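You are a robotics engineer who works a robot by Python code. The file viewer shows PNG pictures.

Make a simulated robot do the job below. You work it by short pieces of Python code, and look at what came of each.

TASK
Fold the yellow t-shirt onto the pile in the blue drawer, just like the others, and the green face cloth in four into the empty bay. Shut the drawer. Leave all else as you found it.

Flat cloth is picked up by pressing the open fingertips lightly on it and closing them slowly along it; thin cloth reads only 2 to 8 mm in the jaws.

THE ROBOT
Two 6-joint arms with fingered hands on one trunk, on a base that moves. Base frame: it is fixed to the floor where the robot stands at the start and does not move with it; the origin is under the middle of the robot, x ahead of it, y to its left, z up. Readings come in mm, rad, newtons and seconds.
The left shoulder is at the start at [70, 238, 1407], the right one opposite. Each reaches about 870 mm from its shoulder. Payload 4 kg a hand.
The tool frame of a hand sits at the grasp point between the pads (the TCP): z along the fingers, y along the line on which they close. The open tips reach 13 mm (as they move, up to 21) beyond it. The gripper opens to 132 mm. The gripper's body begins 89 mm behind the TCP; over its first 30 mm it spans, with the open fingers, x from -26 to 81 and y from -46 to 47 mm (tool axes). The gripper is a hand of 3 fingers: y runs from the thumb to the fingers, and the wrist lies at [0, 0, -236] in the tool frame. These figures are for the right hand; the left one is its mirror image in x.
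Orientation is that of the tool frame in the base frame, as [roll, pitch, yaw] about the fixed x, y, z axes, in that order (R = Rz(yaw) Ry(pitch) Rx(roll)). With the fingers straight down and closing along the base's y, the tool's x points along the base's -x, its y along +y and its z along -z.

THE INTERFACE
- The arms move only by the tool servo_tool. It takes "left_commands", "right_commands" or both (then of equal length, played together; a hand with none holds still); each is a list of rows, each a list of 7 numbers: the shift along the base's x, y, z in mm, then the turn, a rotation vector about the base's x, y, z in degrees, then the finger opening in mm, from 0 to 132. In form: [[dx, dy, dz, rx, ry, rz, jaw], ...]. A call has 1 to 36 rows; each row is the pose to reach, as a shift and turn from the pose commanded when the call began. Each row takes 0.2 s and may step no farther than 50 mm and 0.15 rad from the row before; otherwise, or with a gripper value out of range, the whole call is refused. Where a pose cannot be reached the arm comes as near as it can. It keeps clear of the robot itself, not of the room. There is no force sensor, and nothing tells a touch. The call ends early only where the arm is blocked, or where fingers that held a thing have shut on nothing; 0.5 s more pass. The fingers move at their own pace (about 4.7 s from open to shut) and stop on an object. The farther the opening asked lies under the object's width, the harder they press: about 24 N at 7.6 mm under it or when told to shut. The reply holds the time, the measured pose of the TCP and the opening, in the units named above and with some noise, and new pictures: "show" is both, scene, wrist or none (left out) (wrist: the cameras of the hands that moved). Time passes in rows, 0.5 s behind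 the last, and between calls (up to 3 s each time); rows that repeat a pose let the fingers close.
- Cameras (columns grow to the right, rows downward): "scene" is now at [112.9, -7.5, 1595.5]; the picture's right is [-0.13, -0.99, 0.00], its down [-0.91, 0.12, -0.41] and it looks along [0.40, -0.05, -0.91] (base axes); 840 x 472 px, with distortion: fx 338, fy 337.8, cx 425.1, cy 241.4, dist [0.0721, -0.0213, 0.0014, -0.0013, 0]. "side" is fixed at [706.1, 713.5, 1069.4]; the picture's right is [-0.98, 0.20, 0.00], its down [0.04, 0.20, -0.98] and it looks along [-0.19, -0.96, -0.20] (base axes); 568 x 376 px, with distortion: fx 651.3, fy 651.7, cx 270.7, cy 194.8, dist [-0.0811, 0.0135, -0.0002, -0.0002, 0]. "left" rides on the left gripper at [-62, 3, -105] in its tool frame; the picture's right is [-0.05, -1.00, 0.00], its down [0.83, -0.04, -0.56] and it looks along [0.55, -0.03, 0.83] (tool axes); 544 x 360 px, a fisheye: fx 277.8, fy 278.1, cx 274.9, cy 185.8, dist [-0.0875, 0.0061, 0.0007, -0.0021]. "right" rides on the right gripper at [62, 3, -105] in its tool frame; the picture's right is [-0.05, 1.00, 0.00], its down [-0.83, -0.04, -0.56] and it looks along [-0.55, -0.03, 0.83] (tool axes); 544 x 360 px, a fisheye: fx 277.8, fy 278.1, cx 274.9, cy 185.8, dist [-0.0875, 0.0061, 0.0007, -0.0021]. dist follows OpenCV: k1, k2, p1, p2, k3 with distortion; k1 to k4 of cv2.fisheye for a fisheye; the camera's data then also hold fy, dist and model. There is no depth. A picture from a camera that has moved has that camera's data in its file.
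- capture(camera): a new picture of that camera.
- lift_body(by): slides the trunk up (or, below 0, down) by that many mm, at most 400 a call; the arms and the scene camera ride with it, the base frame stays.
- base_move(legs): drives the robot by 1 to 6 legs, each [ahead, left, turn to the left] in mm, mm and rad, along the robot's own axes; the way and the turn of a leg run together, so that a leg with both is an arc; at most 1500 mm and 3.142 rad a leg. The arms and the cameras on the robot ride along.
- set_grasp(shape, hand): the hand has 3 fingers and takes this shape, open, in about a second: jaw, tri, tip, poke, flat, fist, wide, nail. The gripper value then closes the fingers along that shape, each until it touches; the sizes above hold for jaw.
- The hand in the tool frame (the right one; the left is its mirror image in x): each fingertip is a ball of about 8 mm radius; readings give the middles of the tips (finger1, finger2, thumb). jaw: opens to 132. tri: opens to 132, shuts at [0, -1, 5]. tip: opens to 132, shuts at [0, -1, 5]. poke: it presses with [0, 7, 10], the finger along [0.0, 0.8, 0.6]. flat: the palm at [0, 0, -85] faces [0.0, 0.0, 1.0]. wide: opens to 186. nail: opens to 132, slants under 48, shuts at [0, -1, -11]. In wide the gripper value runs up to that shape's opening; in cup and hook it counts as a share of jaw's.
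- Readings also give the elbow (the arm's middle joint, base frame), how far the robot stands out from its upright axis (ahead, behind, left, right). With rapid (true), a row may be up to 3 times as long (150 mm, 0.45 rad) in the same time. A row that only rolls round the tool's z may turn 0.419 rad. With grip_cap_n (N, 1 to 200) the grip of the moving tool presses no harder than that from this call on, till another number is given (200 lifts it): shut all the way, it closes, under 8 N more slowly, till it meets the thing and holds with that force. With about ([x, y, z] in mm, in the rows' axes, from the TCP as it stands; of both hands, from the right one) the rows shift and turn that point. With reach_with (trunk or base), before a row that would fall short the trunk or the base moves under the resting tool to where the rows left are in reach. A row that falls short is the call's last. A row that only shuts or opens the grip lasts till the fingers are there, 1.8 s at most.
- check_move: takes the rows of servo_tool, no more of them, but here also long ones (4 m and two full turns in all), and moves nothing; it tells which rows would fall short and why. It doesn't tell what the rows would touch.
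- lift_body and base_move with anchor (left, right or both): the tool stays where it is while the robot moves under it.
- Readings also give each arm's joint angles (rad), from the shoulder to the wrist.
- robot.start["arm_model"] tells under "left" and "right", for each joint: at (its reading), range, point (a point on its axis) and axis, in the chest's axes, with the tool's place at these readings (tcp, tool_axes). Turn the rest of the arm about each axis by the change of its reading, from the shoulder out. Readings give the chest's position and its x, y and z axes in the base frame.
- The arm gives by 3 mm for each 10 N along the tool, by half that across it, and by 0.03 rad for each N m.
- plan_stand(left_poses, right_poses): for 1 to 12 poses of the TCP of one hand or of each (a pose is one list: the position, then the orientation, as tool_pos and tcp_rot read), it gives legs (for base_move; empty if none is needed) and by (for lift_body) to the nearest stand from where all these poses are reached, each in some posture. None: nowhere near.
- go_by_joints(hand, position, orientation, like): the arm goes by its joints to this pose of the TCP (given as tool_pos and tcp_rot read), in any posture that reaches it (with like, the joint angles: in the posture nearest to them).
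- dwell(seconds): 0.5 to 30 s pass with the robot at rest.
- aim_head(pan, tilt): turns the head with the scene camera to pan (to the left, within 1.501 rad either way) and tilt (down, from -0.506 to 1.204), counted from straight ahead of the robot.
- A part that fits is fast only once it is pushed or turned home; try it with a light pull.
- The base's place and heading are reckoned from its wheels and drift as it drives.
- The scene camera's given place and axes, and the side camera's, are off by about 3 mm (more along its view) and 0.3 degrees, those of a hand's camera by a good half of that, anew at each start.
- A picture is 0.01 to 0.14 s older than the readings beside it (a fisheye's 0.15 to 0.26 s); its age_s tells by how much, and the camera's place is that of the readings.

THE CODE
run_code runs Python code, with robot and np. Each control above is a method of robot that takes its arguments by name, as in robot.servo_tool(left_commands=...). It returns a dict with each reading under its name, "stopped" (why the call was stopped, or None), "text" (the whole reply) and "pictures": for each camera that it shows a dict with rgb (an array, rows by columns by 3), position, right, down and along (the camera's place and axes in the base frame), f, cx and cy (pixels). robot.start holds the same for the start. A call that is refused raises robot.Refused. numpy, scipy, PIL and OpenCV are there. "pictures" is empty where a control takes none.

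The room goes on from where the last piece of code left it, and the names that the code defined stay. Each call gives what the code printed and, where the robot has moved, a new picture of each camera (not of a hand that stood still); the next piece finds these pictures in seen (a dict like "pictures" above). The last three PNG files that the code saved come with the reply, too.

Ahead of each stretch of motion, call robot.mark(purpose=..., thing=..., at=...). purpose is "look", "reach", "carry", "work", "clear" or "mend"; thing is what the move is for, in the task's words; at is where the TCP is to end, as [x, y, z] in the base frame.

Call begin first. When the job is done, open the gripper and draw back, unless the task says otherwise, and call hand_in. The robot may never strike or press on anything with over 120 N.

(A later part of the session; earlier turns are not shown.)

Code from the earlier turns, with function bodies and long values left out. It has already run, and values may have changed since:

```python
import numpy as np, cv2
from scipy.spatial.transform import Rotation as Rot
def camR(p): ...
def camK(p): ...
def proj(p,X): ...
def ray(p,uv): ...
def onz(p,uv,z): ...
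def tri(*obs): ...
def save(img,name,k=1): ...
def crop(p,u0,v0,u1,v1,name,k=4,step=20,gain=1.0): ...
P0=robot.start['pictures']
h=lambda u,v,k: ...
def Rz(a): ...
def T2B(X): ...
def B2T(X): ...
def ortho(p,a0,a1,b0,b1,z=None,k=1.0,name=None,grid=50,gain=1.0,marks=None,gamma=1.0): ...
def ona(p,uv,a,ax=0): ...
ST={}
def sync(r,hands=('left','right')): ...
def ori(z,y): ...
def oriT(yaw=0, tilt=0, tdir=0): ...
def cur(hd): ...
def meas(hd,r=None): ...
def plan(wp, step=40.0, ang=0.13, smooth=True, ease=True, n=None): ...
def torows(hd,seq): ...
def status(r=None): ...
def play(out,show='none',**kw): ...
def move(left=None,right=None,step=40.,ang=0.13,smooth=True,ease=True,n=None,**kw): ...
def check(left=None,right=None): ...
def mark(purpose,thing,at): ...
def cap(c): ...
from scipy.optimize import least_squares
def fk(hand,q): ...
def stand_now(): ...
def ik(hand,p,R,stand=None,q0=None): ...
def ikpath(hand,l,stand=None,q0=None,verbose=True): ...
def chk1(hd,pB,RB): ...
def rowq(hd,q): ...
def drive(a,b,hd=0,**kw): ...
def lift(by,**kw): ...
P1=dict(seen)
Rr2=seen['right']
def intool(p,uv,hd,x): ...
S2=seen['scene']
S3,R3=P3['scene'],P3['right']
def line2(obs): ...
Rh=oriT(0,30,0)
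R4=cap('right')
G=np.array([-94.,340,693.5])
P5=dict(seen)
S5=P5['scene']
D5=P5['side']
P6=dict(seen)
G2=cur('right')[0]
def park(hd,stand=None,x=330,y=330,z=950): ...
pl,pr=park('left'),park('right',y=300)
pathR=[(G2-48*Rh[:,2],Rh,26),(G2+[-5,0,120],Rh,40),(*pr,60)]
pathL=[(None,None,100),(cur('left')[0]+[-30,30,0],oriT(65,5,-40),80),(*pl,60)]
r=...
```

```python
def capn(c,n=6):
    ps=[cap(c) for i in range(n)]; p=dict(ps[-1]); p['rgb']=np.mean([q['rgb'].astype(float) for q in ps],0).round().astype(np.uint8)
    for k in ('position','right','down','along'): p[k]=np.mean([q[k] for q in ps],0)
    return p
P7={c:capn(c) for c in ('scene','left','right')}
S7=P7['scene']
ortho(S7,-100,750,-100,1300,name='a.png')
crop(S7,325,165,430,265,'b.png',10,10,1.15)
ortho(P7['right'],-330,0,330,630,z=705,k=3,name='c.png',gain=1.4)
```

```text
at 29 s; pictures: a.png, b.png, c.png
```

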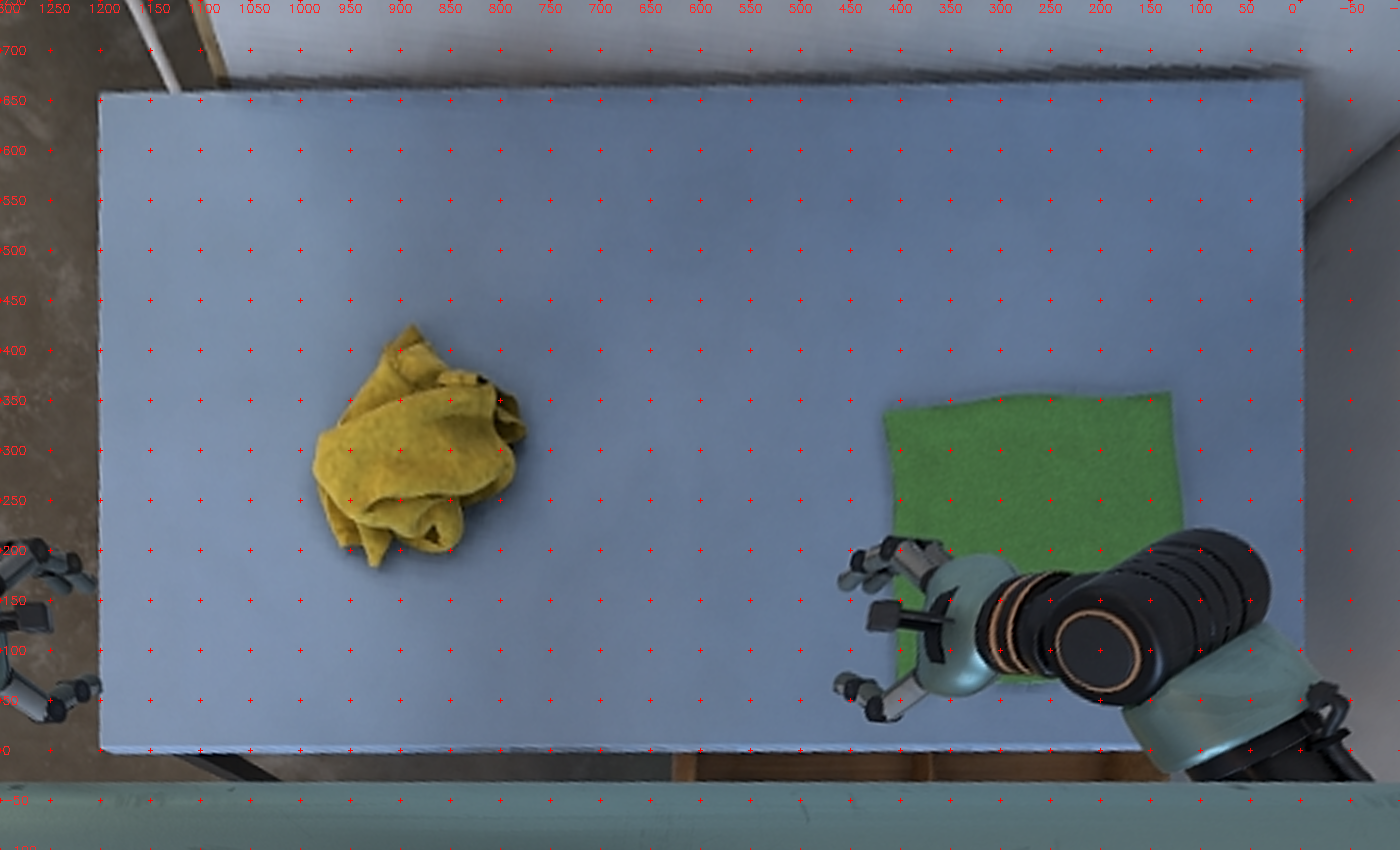

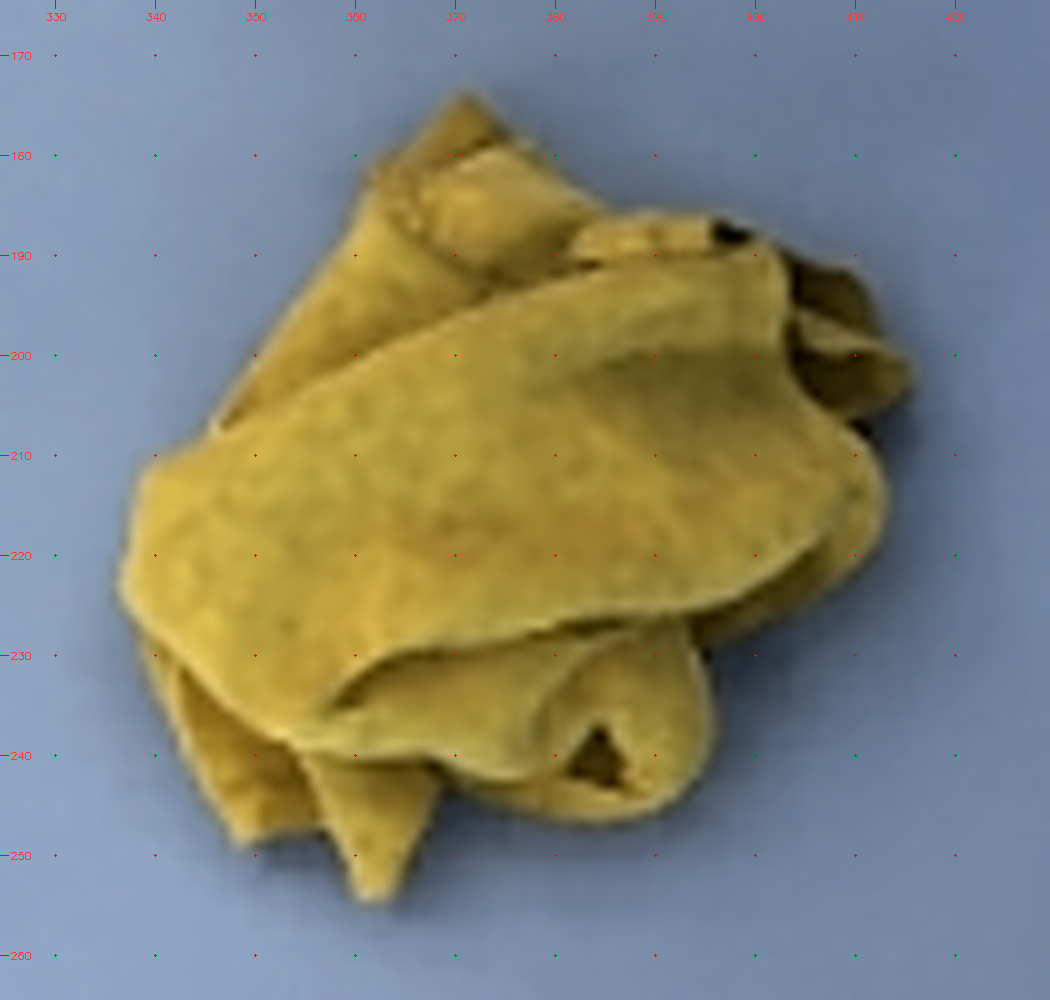

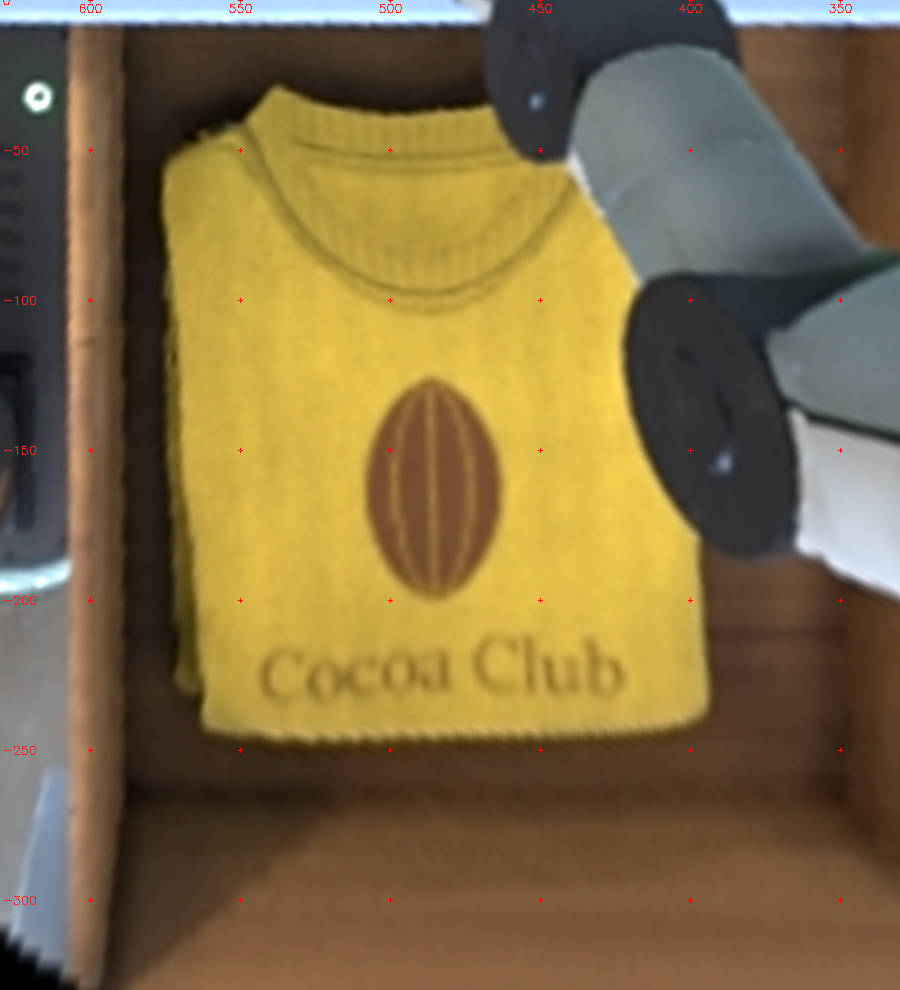

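```python
def prof(p,v,u0,u1,row=True):
    im=p['rgb'].astype(float)
    a=im[v-3:v+4,u0:u1].mean(0) if row else im[u0:u1,v-3:v+4].mean(1)
    print([(u0+i,int(x[0]),int(x[2])) for i,x in enumerate(a)])
prof(Rr2,100,426,446); prof(R4,100,488,512); prof(P1['right'],260,158,170,False)
crop(R4,440,40,544,300,'a.png',4,20); crop(R3,460,60,544,300,'b.png',4,20)
crop(P7['right'],140,150,420,360,'c.png',4,20)
```

```text
[(426, 100, 165), (427, 101, 166), (428, 100, 165), (429, 99, 165), (430, 99, 165), (431, 99, 164), (432, 99, 164), (433, 99, 165), (434, 101, 168), (435, 105, 172), (436, 108, 176), (437, 110, 177), (438, 112, 178), (439, 113, 177), (440, 113, 174), (441, 114, 170), (442, 115, 168), (443, 116, 166), (444, 115, 164), (445, 116, 165)]
[(488, 97, 160), (489, 97, 160), (490, 97, 160), (491, 98, 160), (492, 98, 160), (493, 97, 159), (494, 96, 158), (495, 96, 158), (496, 97, 158), (497, 96, 157), (498, 97, 157), (499, 96, 156), (500, 96, 155), (501, 96, 155), (502, 98, 157), (503, 102, 160), (504, 102, 159), (505, 104, 158), (506, 107, 159), (507, 111, 158), (508, 118, 163), (509, 122, 165), (510, 127, 170), (511, 130, 172)]
[(158, 97, 159), (159, 99, 159), (160, 98, 159), (161, 101, 164), (162, 106, 170), (163, 110, 174), (164, 110, 171), (165, 106, 162), (166, 103, 156), (167, 104, 154), (168, 105, 154), (169, 105, 154)]
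at 29 s; pictures: a.png, b.png, c.png
```

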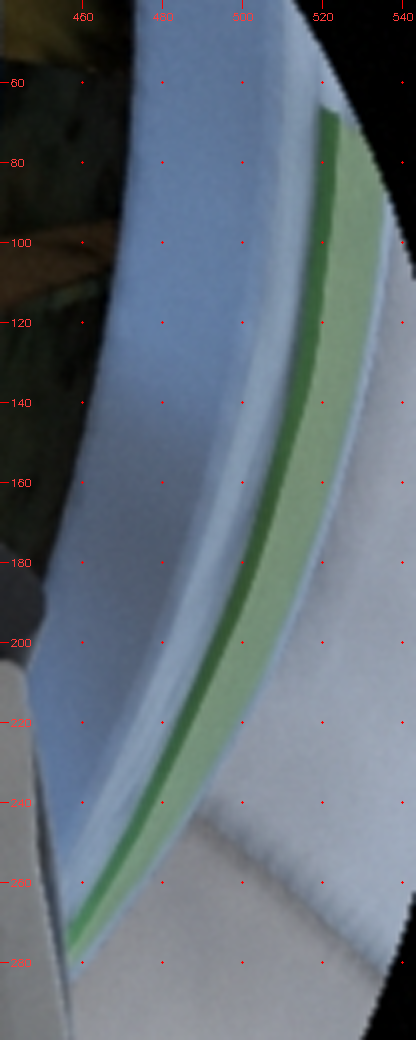

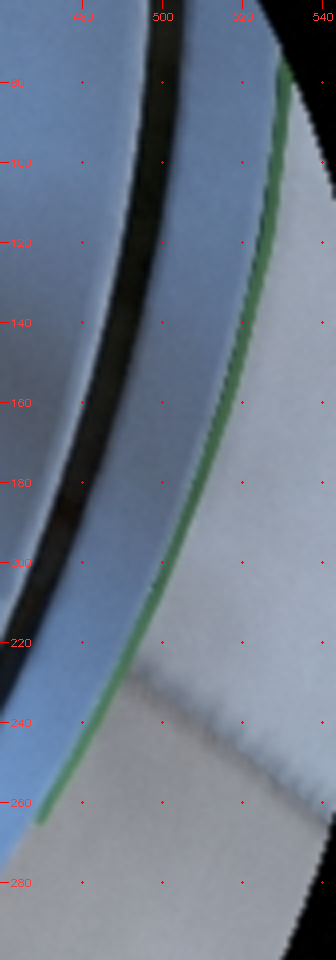

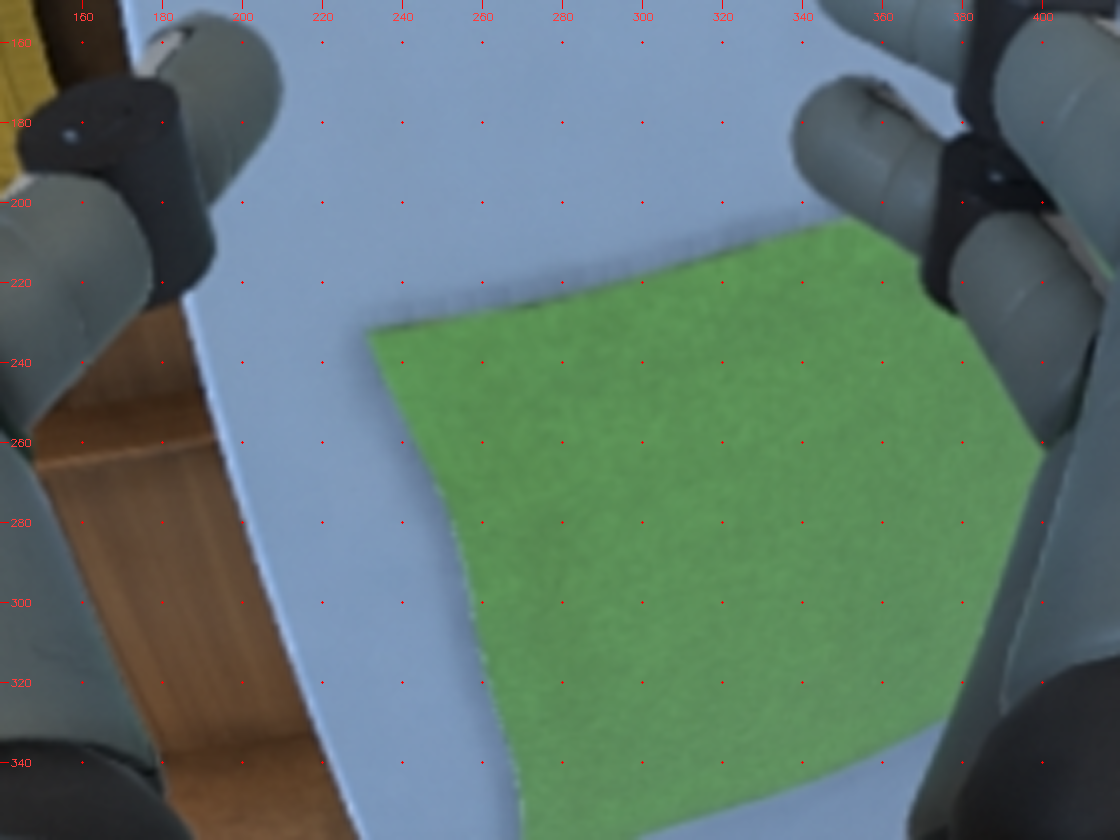

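```python
print(B2T(R3['position']))
print('edge',ona(R3,[(521,130),(512,160),(498,200),(481,240)],0).round(1))
print('cloth top',ona(R3,[(525.3,130),(516.5,160),(502,200),(484.5,240)],60).round(1))
print('edge',line2([(R3,(521,130)),(P1['right'],(260,163)),(Rr2,(437,100)),(R4,(506,100))]))
print('cloth near edge top',line2([(R3,(525.3,130)),(R4,(519.5,130)),(Rr2,(469,130)),(P1['right'],(260,204))]))
print(tri((P7['right'],(231,232)),(P7['side'],(321.5,315))), B2T(onz(P7['right'],[(231,232)],807)), B2T(onz(P7['side'],[(321.5,315)],807)))
print(B2T(onz(P7['right'],[(162,100),(187,225),(225,350)],800)).round(1))
print(B2T(onz(P7['left'],[(392,10),(388,110),(355,197),(42,145)],800)).round(1))
```

```text
[-264.18077832  401.20868182  800.1       ]
edge [[  0.  348.9 801.7]
 [  0.  316.9 800. ]
 [  0.  271.  799.8]
 [  0.  217.3 801.4]]
cloth top [[ 60.  339.8 808.2]
 [ 60.  300.9 806.4]
 [ 60.  244.5 805.5]
 [ 60.  178.8 806.9]]
edge [5.61936377e-01 8.00575011e+02]
cloth near edge top [ 53.09877496 808.61292534]
Traceback (most recent call last):
  File "code30", line 7, in <module>
    print(tri((P7['right'],(231,232)),(P7['side'],(321.5,315))), B2T(onz(P7['right'],[(231,232)],807)), B2T(onz(P7['side'],[(321.5,315)],807)))
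                                       ~~^^^^^^^^
KeyError: 'side'
at 29 s; pictures: none, as the robot has not moved
```

```python
print(B2T(onz(P7['right'],[(231,232)],807)).round(1), B2T(onz(seen['side'],[(321.5,315)],807)).round(1))
print(B2T(onz(P7['right'],[(162,100),(187,225),(225,350)],800)).round(1))
print(B2T(onz(P7['left'],[(392,10),(388,110),(355,197),(42,145)],800)).round(1))
a=ortho(P7['left'],-50,700,900,1250,k=1.3); b=ortho(P7['right'],-50,700,0,700,k=1.3); save(np.hstack([a,b]),'a.png')
ortho(S7,-50,700,-50,1250,k=1.3,name='b.png')
```

```text
[[ 50.8 414.2 807. ]] [[ 47.4 404.1 807. ]]
[[  3.6 557.4 800. ]
 [  6.2 428.  800. ]
 [  2.9 207.2 800. ]]
[[   3.2 1008.6  800. ]
 [   2.  1114.3  800. ]
 [  20.9 1205.   800. ]
 [ 657.1 1208.1  800. ]]
at 29 s; pictures: a.png, b.png
```

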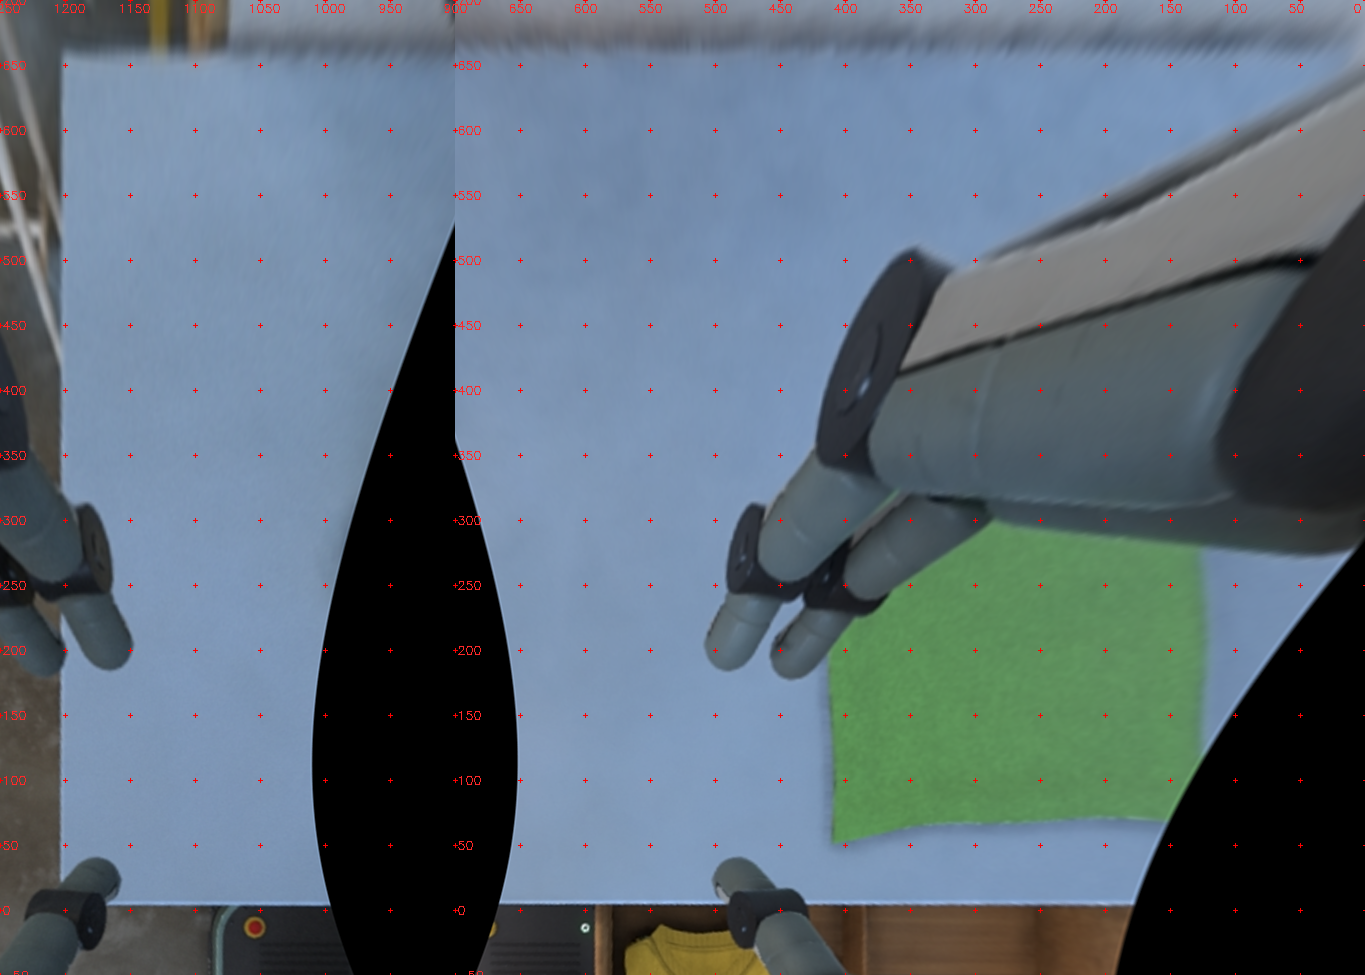

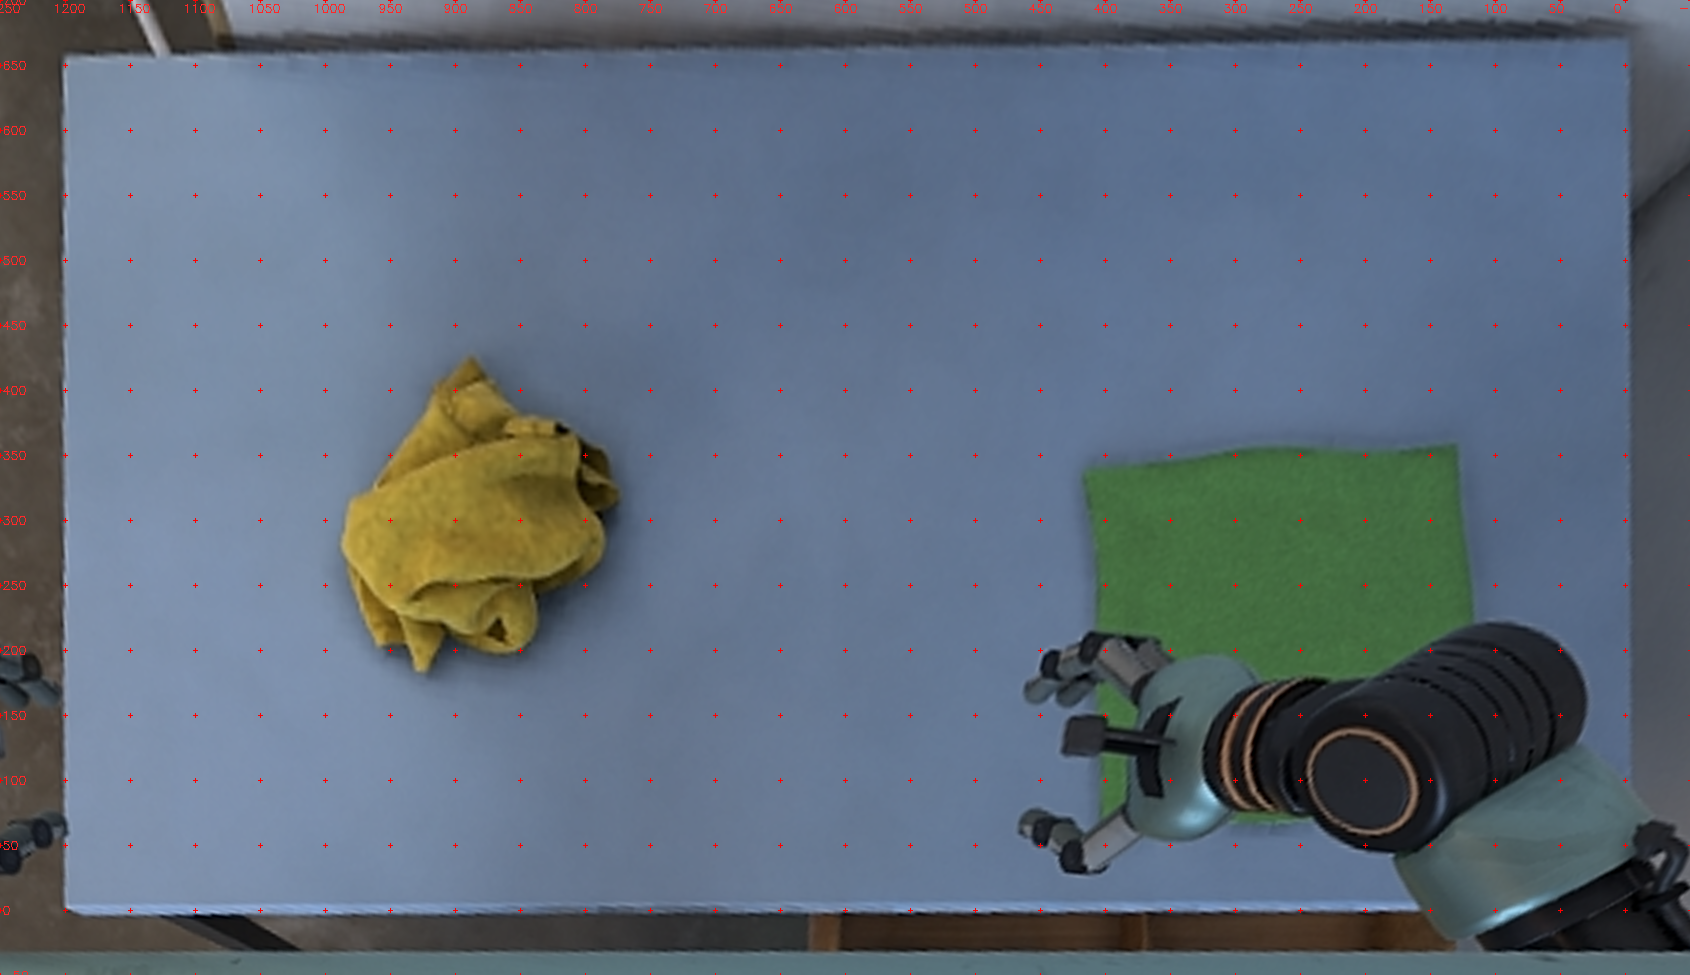

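```python
src=np.array([[657,1201,800],[3,1200,800],[670,-3,800],[5,500,800],[200,406,800],[150,-4,800],[663,600,800]],float)
dst=np.array([[659,1204,800],[4,1204,800],[659,4,800],[4,506,800],[199,417,807],[150,4,800],[659,605,800]],float)
uvs=proj(S7,T2B(src))
def corr(p,x):
    q=dict(p); R=camR(p); q['position']=np.array(p['position'])+R.T@x[3:]; R2=Rot.from_rotvec(x[:3]).as_matrix()@R
    q['right'],q['down'],q['along']=R2; return q
f=lambda x: np.r_[(proj(corr(S7,x),T2B(dst))-uvs).ravel()/0.7,x[:3]/0.005,x[3:]/3.5]
s=least_squares(f,np.zeros(6)); SC=s.x; print(np.degrees(SC[:3]),SC[3:],s.fun.round(1))
_cap=cap
def cap(c):
    p=robot.capture(camera=c)['pictures'][c]
    return corr(p,SC) if c=='scene' else p
S7c=corr(S7,SC); S0c=corr(P0['scene'],SC); S2c=corr(S2,SC)
crop(S2c,245,92,335,170,'a.png',11,10,1.15)
crop(S0c,85,200,200,305,'b.png',9,10,1.15)
```

```text
[ 0.0763096   0.13388663 -0.17192018] [-2.21436667 -0.68787868  1.96793175] [-0.  -0.4  0.2  0.4  1.6  1.7 -0.1  0.6 -1.4 -1.5 -0.1 -1.2 -0.3  0.6
  0.3  0.5 -0.6 -0.6 -0.2  0.6]
at 29 s; pictures: a.png, b.png
```

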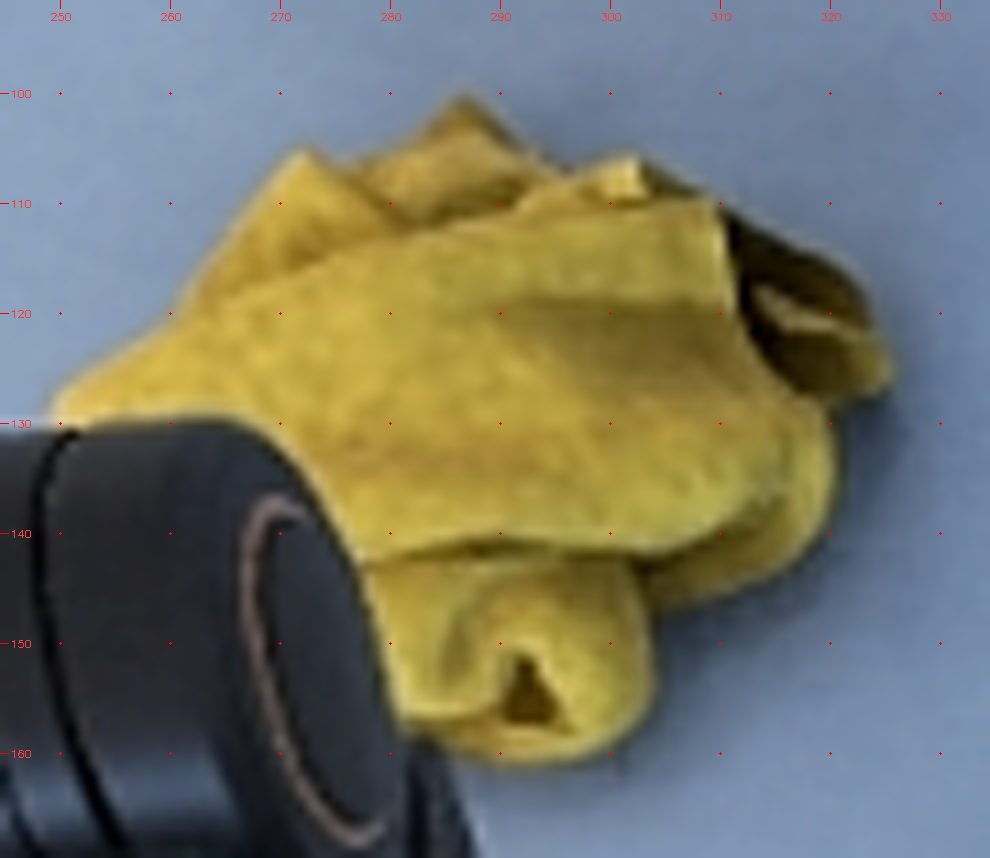

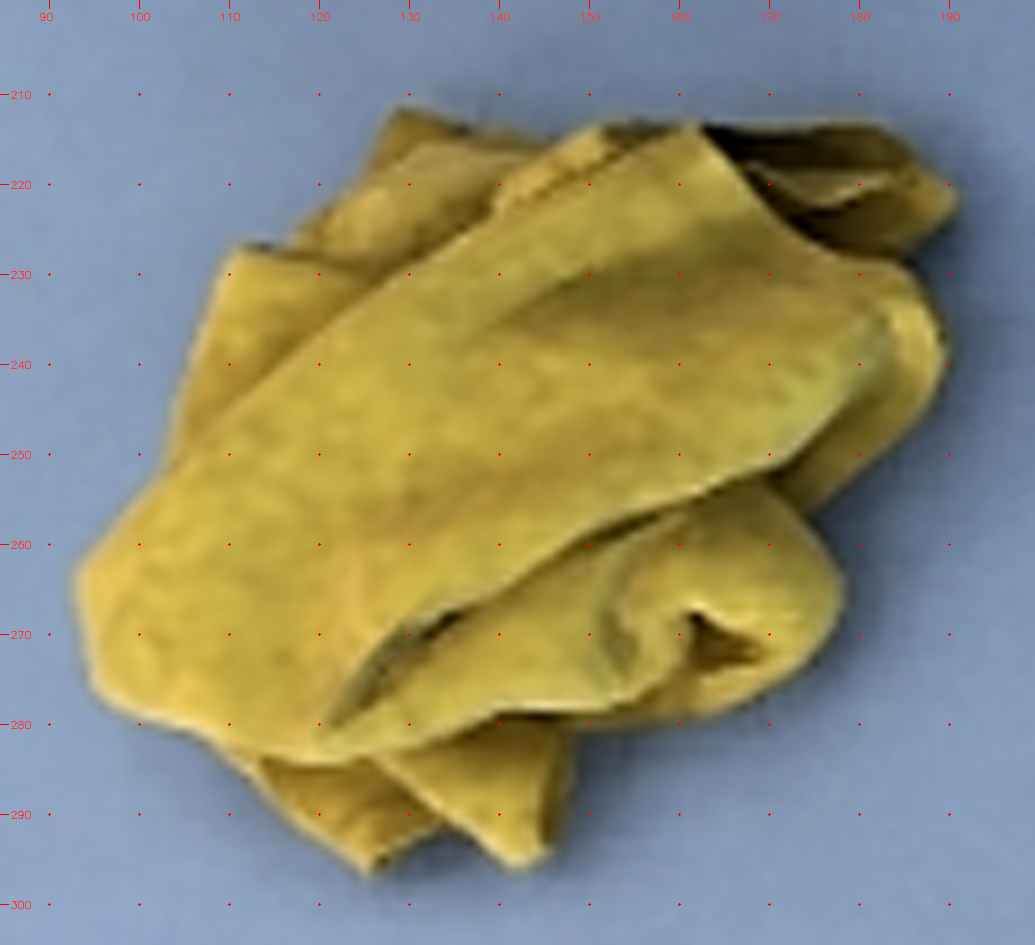

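```python
for n,o in dict(hem_top=((S7c,(402.5,190)),(S2c,(309.5,110)),(S0c,(162,213.5))),corner=((S7c,(415.5,201.5)),(S2c,(325.5,125.5)),(S0c,(190.5,221.5))),hole=((S7c,(384,237.5)),(S2c,(292,151.5)),(S0c,(161.5,268))),far=((S7c,(371,174)),(S2c,(286.5,100.5)),(S0c,(129,211.5)))).items():
    X,e=tri(*o); print(n,B2T(X).round(1),e)
sync(ST['r'])
Rp=oriT(0,48,75)
path=[([315,745,930],Rp,60)]
_=ikpath('right',path)
r=check(right=path)
if 'every' in r['text']:
    mark('reach','yellow t-shirt',[340,820,860])
    move(right=path); status()
    R8=capn('right',4); save(R8['rgb'],'a.png',2.5)
```

```text
hem_top [339.8 809.  835.7] [1.6, 3.0, 3.5]
corner [330.2 778.5 780.9] [1.7, 3.1, 1.9]
hole [226.4 870.8 798.6] [1.8, 2.2, 3.1]
far [432.6 892.4 791.6] [1.3, 3.6, 3.6]
r [315 745 930] q [ 0.4   0.01  1.16  0.83 -1.37 -0.1 ] err 0.0 elbow [ -45.  577. 1123.] wrist [ 270.  575. 1088.]
every row is in reach
right fingertips at the last pose, as now bent (base frame): [[642.0, 543.0, 943.0], [651.0, 529.0, 926.0], [577.0, 507.0, 920.0]]
left [  67.  1146.7  949.7] cmd [  67.2 1146.7  949.9] z [ 0.28 -0.24 -0.93] y [0.96 0.03 0.29] jaw 59.8 q [-0.724, 1.251, 0.0, 2.21, 0.902, -0.784, 0.649] elbow [-239. 1359. 1312.]
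right [315.  744.3 929.8] cmd [315. 745. 930.] z [ 0.19  0.72 -0.67] y [ 0.98 -0.08  0.19] jaw 59.5 q [0.387, 0.009, 0.0, 1.178, 0.827, -1.381, -0.093] elbow [ -47.  576. 1121.]
t 31.9 robot [-264.  816.] -0.2 chest z 1406.4 stopped None
at 32 s; pictures: scene, right, side, a.png
```

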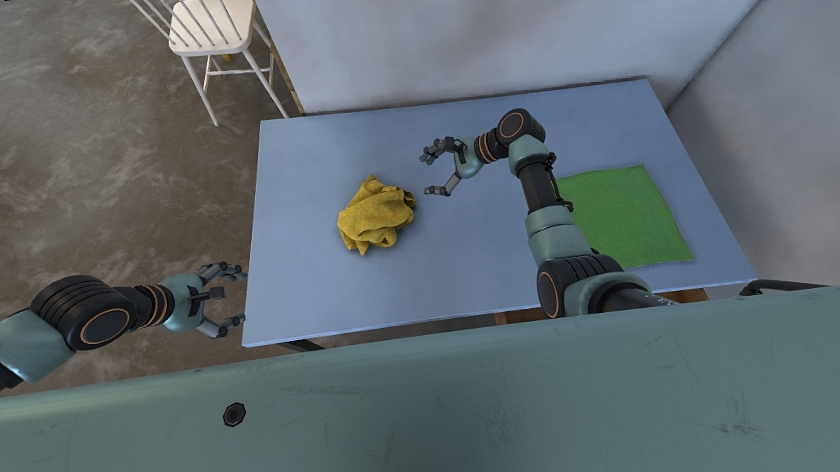

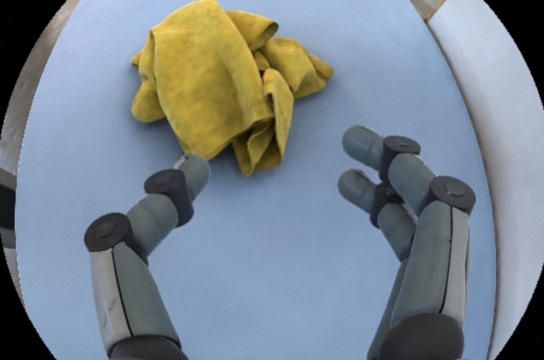

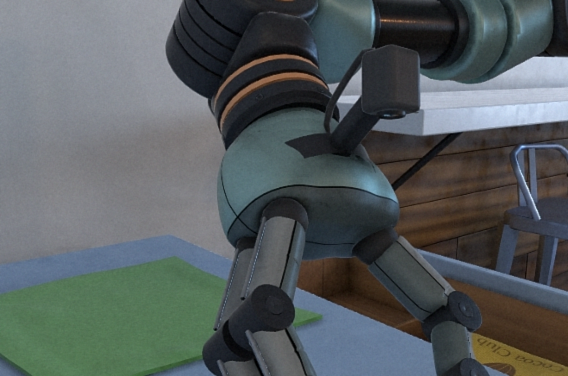

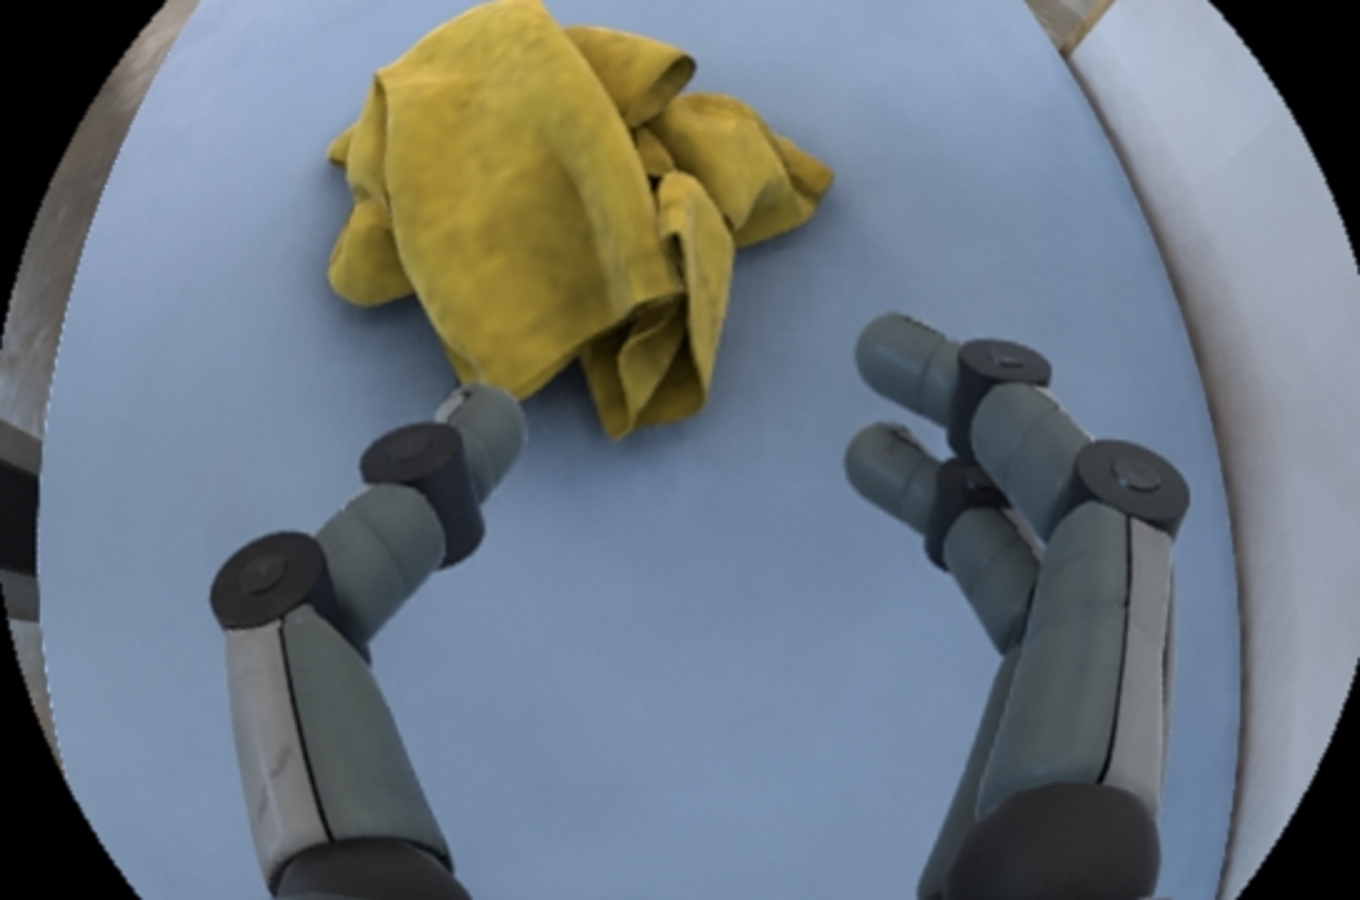

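```python
R8=capn('right',10)
crop(R8,120,0,345,190,'a.png',6,10,1.2)
for n,o in dict(hem_top=((S7c,(402.5,190)),(R8,(272,118))),corner=((S7c,(415.5,201.5)),(R8,(247,175))),far=((S7c,(371,174)),(R8,(333,71))),near=((S7c,(362,254)),(R8,(131,62))),pt=((S7c,(355,238)),(R8,(150,29))),).items():
    X,e=tri(*o); print(n,B2T(X).round(1),e)
```

```text
hem_top [331.6 810.2 847.7] [1.5, 1.5]
corner [312.7 777.  810.3] [1.8, 1.8]
far [416.7 890.2 811.4] [0.2, 0.2]
near [182.9 928.7 804.4] [0.9, 0.9]
pt [212.5 939.  843.3] [1.3, 1.3]
at 32 s; pictures: a.png
```

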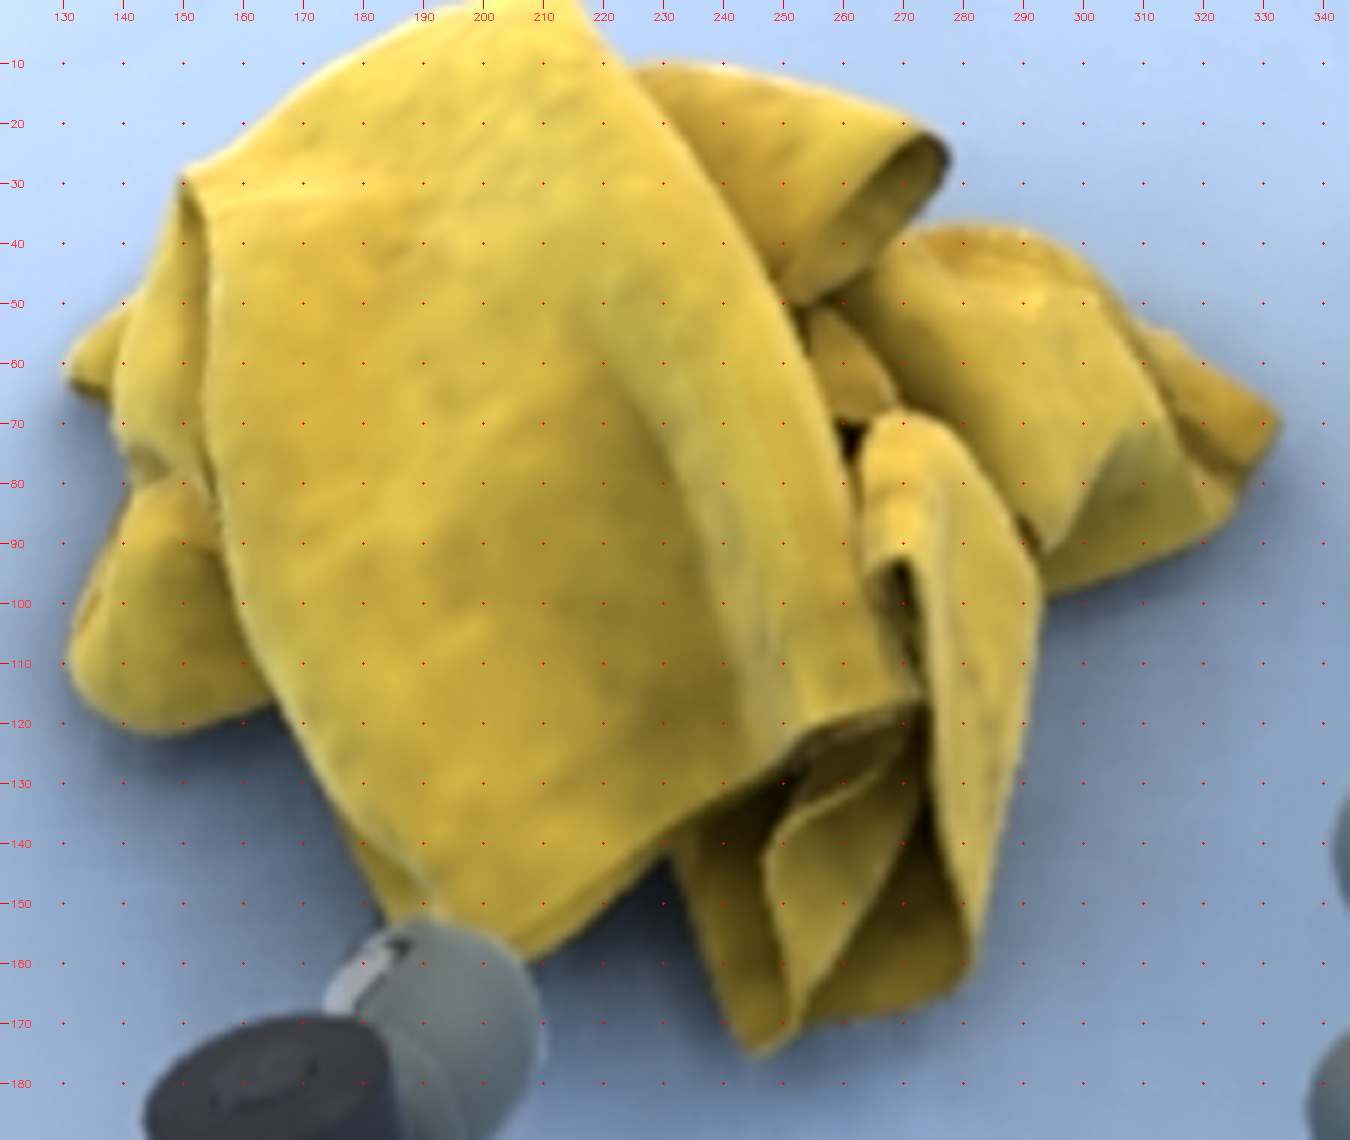

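```python
Rg=oriT(-5,50,73); Gp=np.array([318.,824,834])
path=[(Gp+[-5,-22,40],Rg,44),(Gp,Rg,44)]
_=ikpath('right',path)
r=check(right=path)
if 'every' in r['text']:
    move(right=path,step=22)
    R9=cap('right')
    r=move(right=[(None,None,0)],n=1); status(); print(r['right_fingertips'])
    save(np.hstack([R9['rgb'],cap('right')['rgb']]),'a.png',1.5)
```

```text
r [313. 802. 874.] q [ 0.42 -0.09  0.92  0.82 -1.15 -0.17] err 0.0 elbow [ -39.  610. 1128.] wrist [ 260.  629. 1026.]
r [318. 824. 834.] q [ 0.56 -0.12  0.54  0.9  -0.98 -0.35] err 0.0 elbow [  -2.  618. 1154.] wrist [265. 651. 986.]
every row is in reach
right fingertips at the last pose, as now bent (base frame): [[612.0, 612.0, 846.0], [619.0, 598.0, 828.0], [543.0, 581.0, 826.0]]
left [  66.9 1146.6  949.7] cmd [  67.2 1146.7  949.9] z [ 0.28 -0.24 -0.93] y [0.96 0.03 0.29] jaw 59.8 q [-0.726, 1.251, 0.0, 2.21, 0.902, -0.784, 0.649] elbow [-239. 1359. 1312.]
right [316.5 822.9 834.1] cmd [318. 824. 834.] z [ 0.22  0.73 -0.64] y [ 0.97 -0.16  0.16] jaw 0.0 q [0.527, -0.119, 0.0, 0.604, 0.883, -0.998, -0.325] elbow [ -10.  617. 1147.]
t 37.4 robot [-264.  816.] -0.2 chest z 1406.4 stopped None
[[12.1, 5.2, 5.9], [-11.8, 6.0, 6.2], [-0.9, -11.4, 6.3]]
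at 37 s; pictures: scene, right, side, a.png
```

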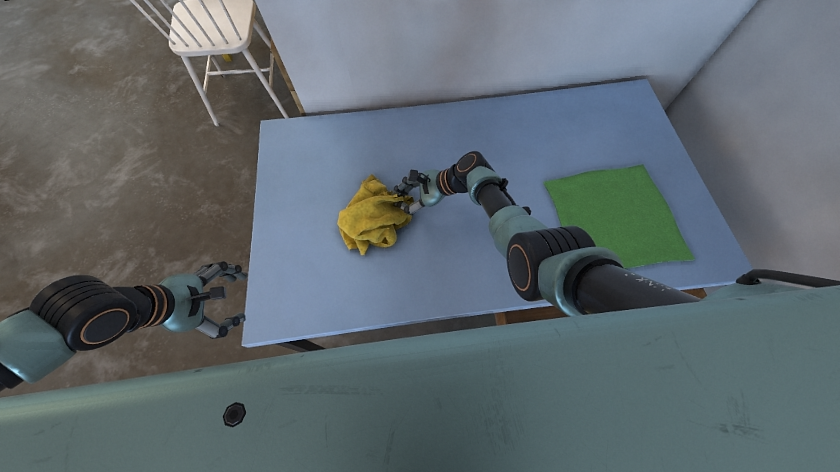

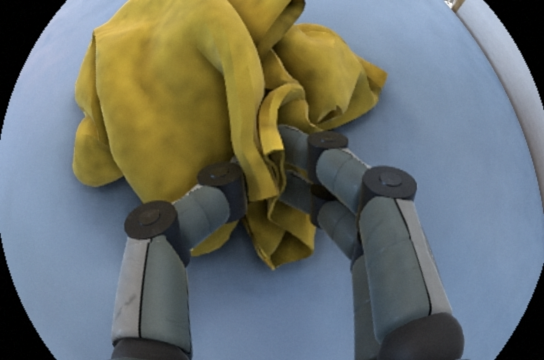

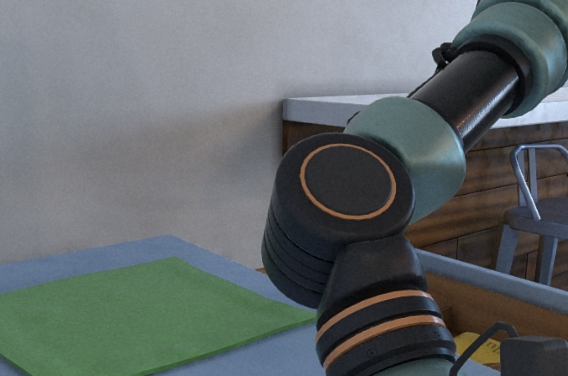

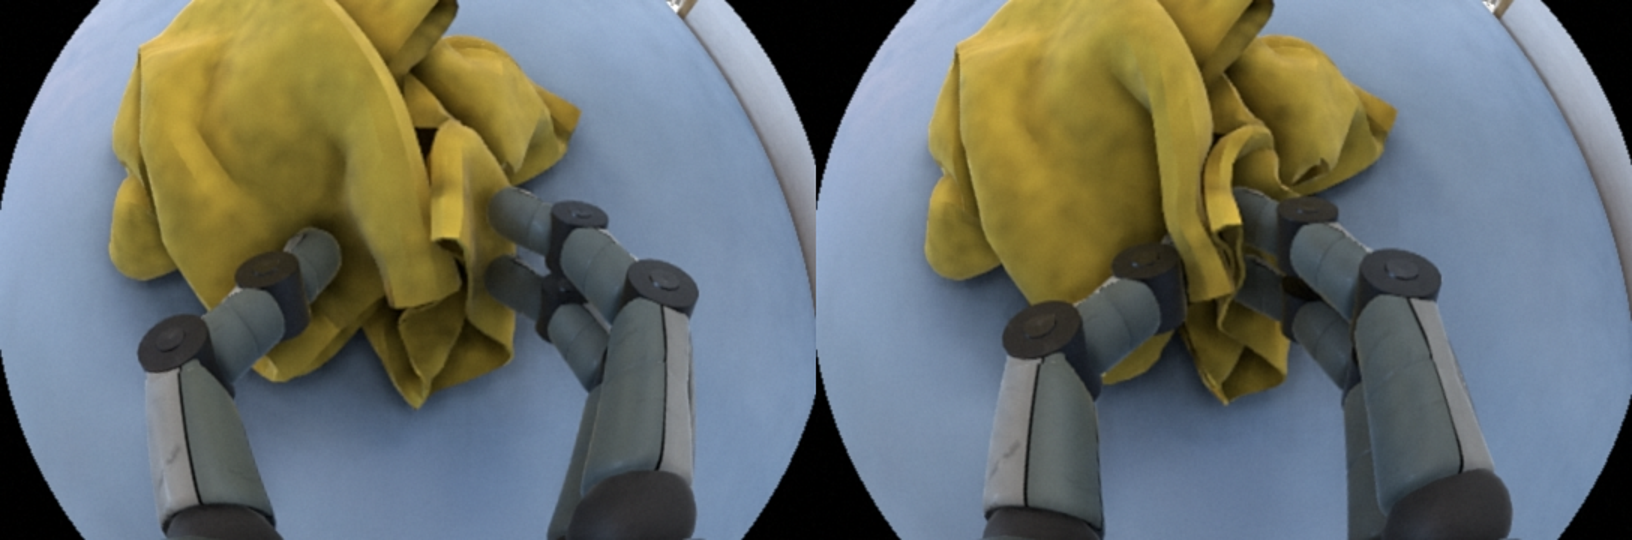

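```python
path=[([290,825,950],oriT(-5,58,73),0),([240,800,1150],oriT(-10,70,68),0),([230,790,1330],oriT(-15,80,62),0)]
_=ikpath('right',path)
r=check(right=path)
if 'every' in r['text']:
    mark('work','yellow t-shirt',path[-1][0])
    r=move(right=path,step=35); status(); print(r['right_fingertips'])
```

```text
r [290 825 950] q [ 0.27 -0.12  1.29  0.87 -1.29 -0.04] err 0.0 elbow [ -83.  620. 1108.] wrist [ 231.  633. 1075.]
r [ 240  800 1150] q [ 0.12 -0.07  1.99  1.01 -1.47  0.42] err 0.0 elbow [-129.  602. 1093.] wrist [ 157.  594. 1231.]
r [ 230  790 1330] q [ 0.33 -0.04  2.28  1.04 -1.51  0.87] err 0.0 elbow [ -64.  592. 1114.] wrist [ 121.  584. 1371.]
every row is in reach
right fingertips at the last pose, as now bent (base frame): [[519.0, 528.0, 1342.0], [526.0, 524.0, 1319.0], [505.0, 526.0, 1327.0]]
left [  66.8 1146.7  949.7] cmd [  67.2 1146.7  949.9] z [ 0.28 -0.24 -0.93] y [0.96 0.03 0.29] jaw 59.8 q [-0.724, 1.25, 0.0, 2.208, 0.904, -0.785, 0.648] elbow [-239. 1359. 1311.]
right [ 229.7  790.1 1330.8] cmd [ 230.  790. 1330.] z [ 0.46  0.87 -0.18] y [ 0.88 -0.42  0.22] jaw 0.0 q [0.33, -0.037, 0.0, 2.297, 1.031, -1.515, 0.88] elbow [ -64.  590. 1113.]
t 41.0 robot [-264.  816.] -0.2 chest z 1406.4 stopped None
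[[12.1, 5.2, 5.9], [-11.8, 6.0, 6.2], [-0.2, -11.3, 5.6]]
at 41 s; pictures: scene, right, side
```

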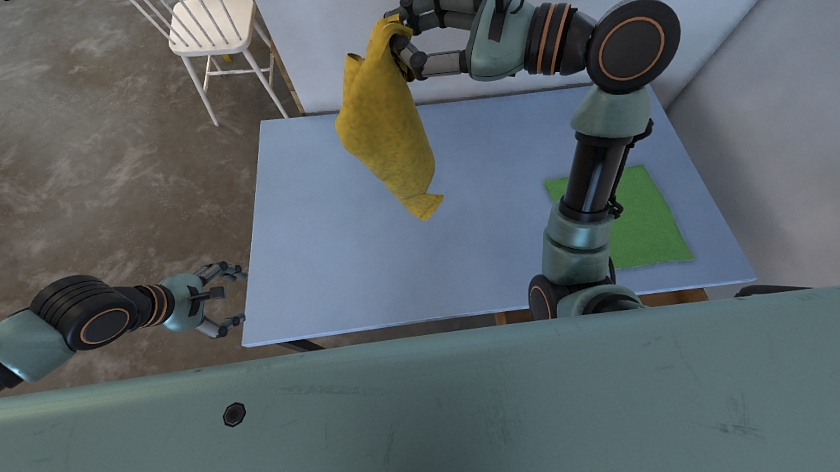

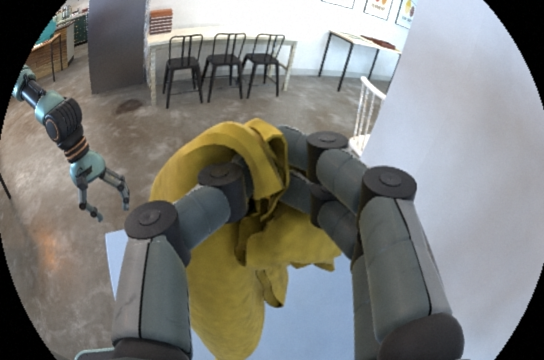

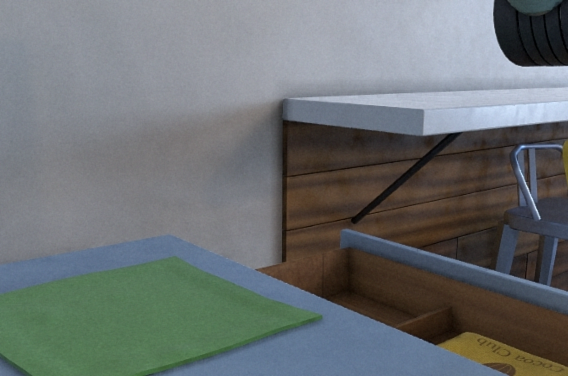

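```python
S10=capn('scene',8); R10=capn('right',8)
crop(S10,320,0,470,230,'a.png',5,10,1.3)
crop(R10,130,100,400,360,'b.png',4,20,1.3)
```

```text
at 44 s; pictures: a.png, b.png
```

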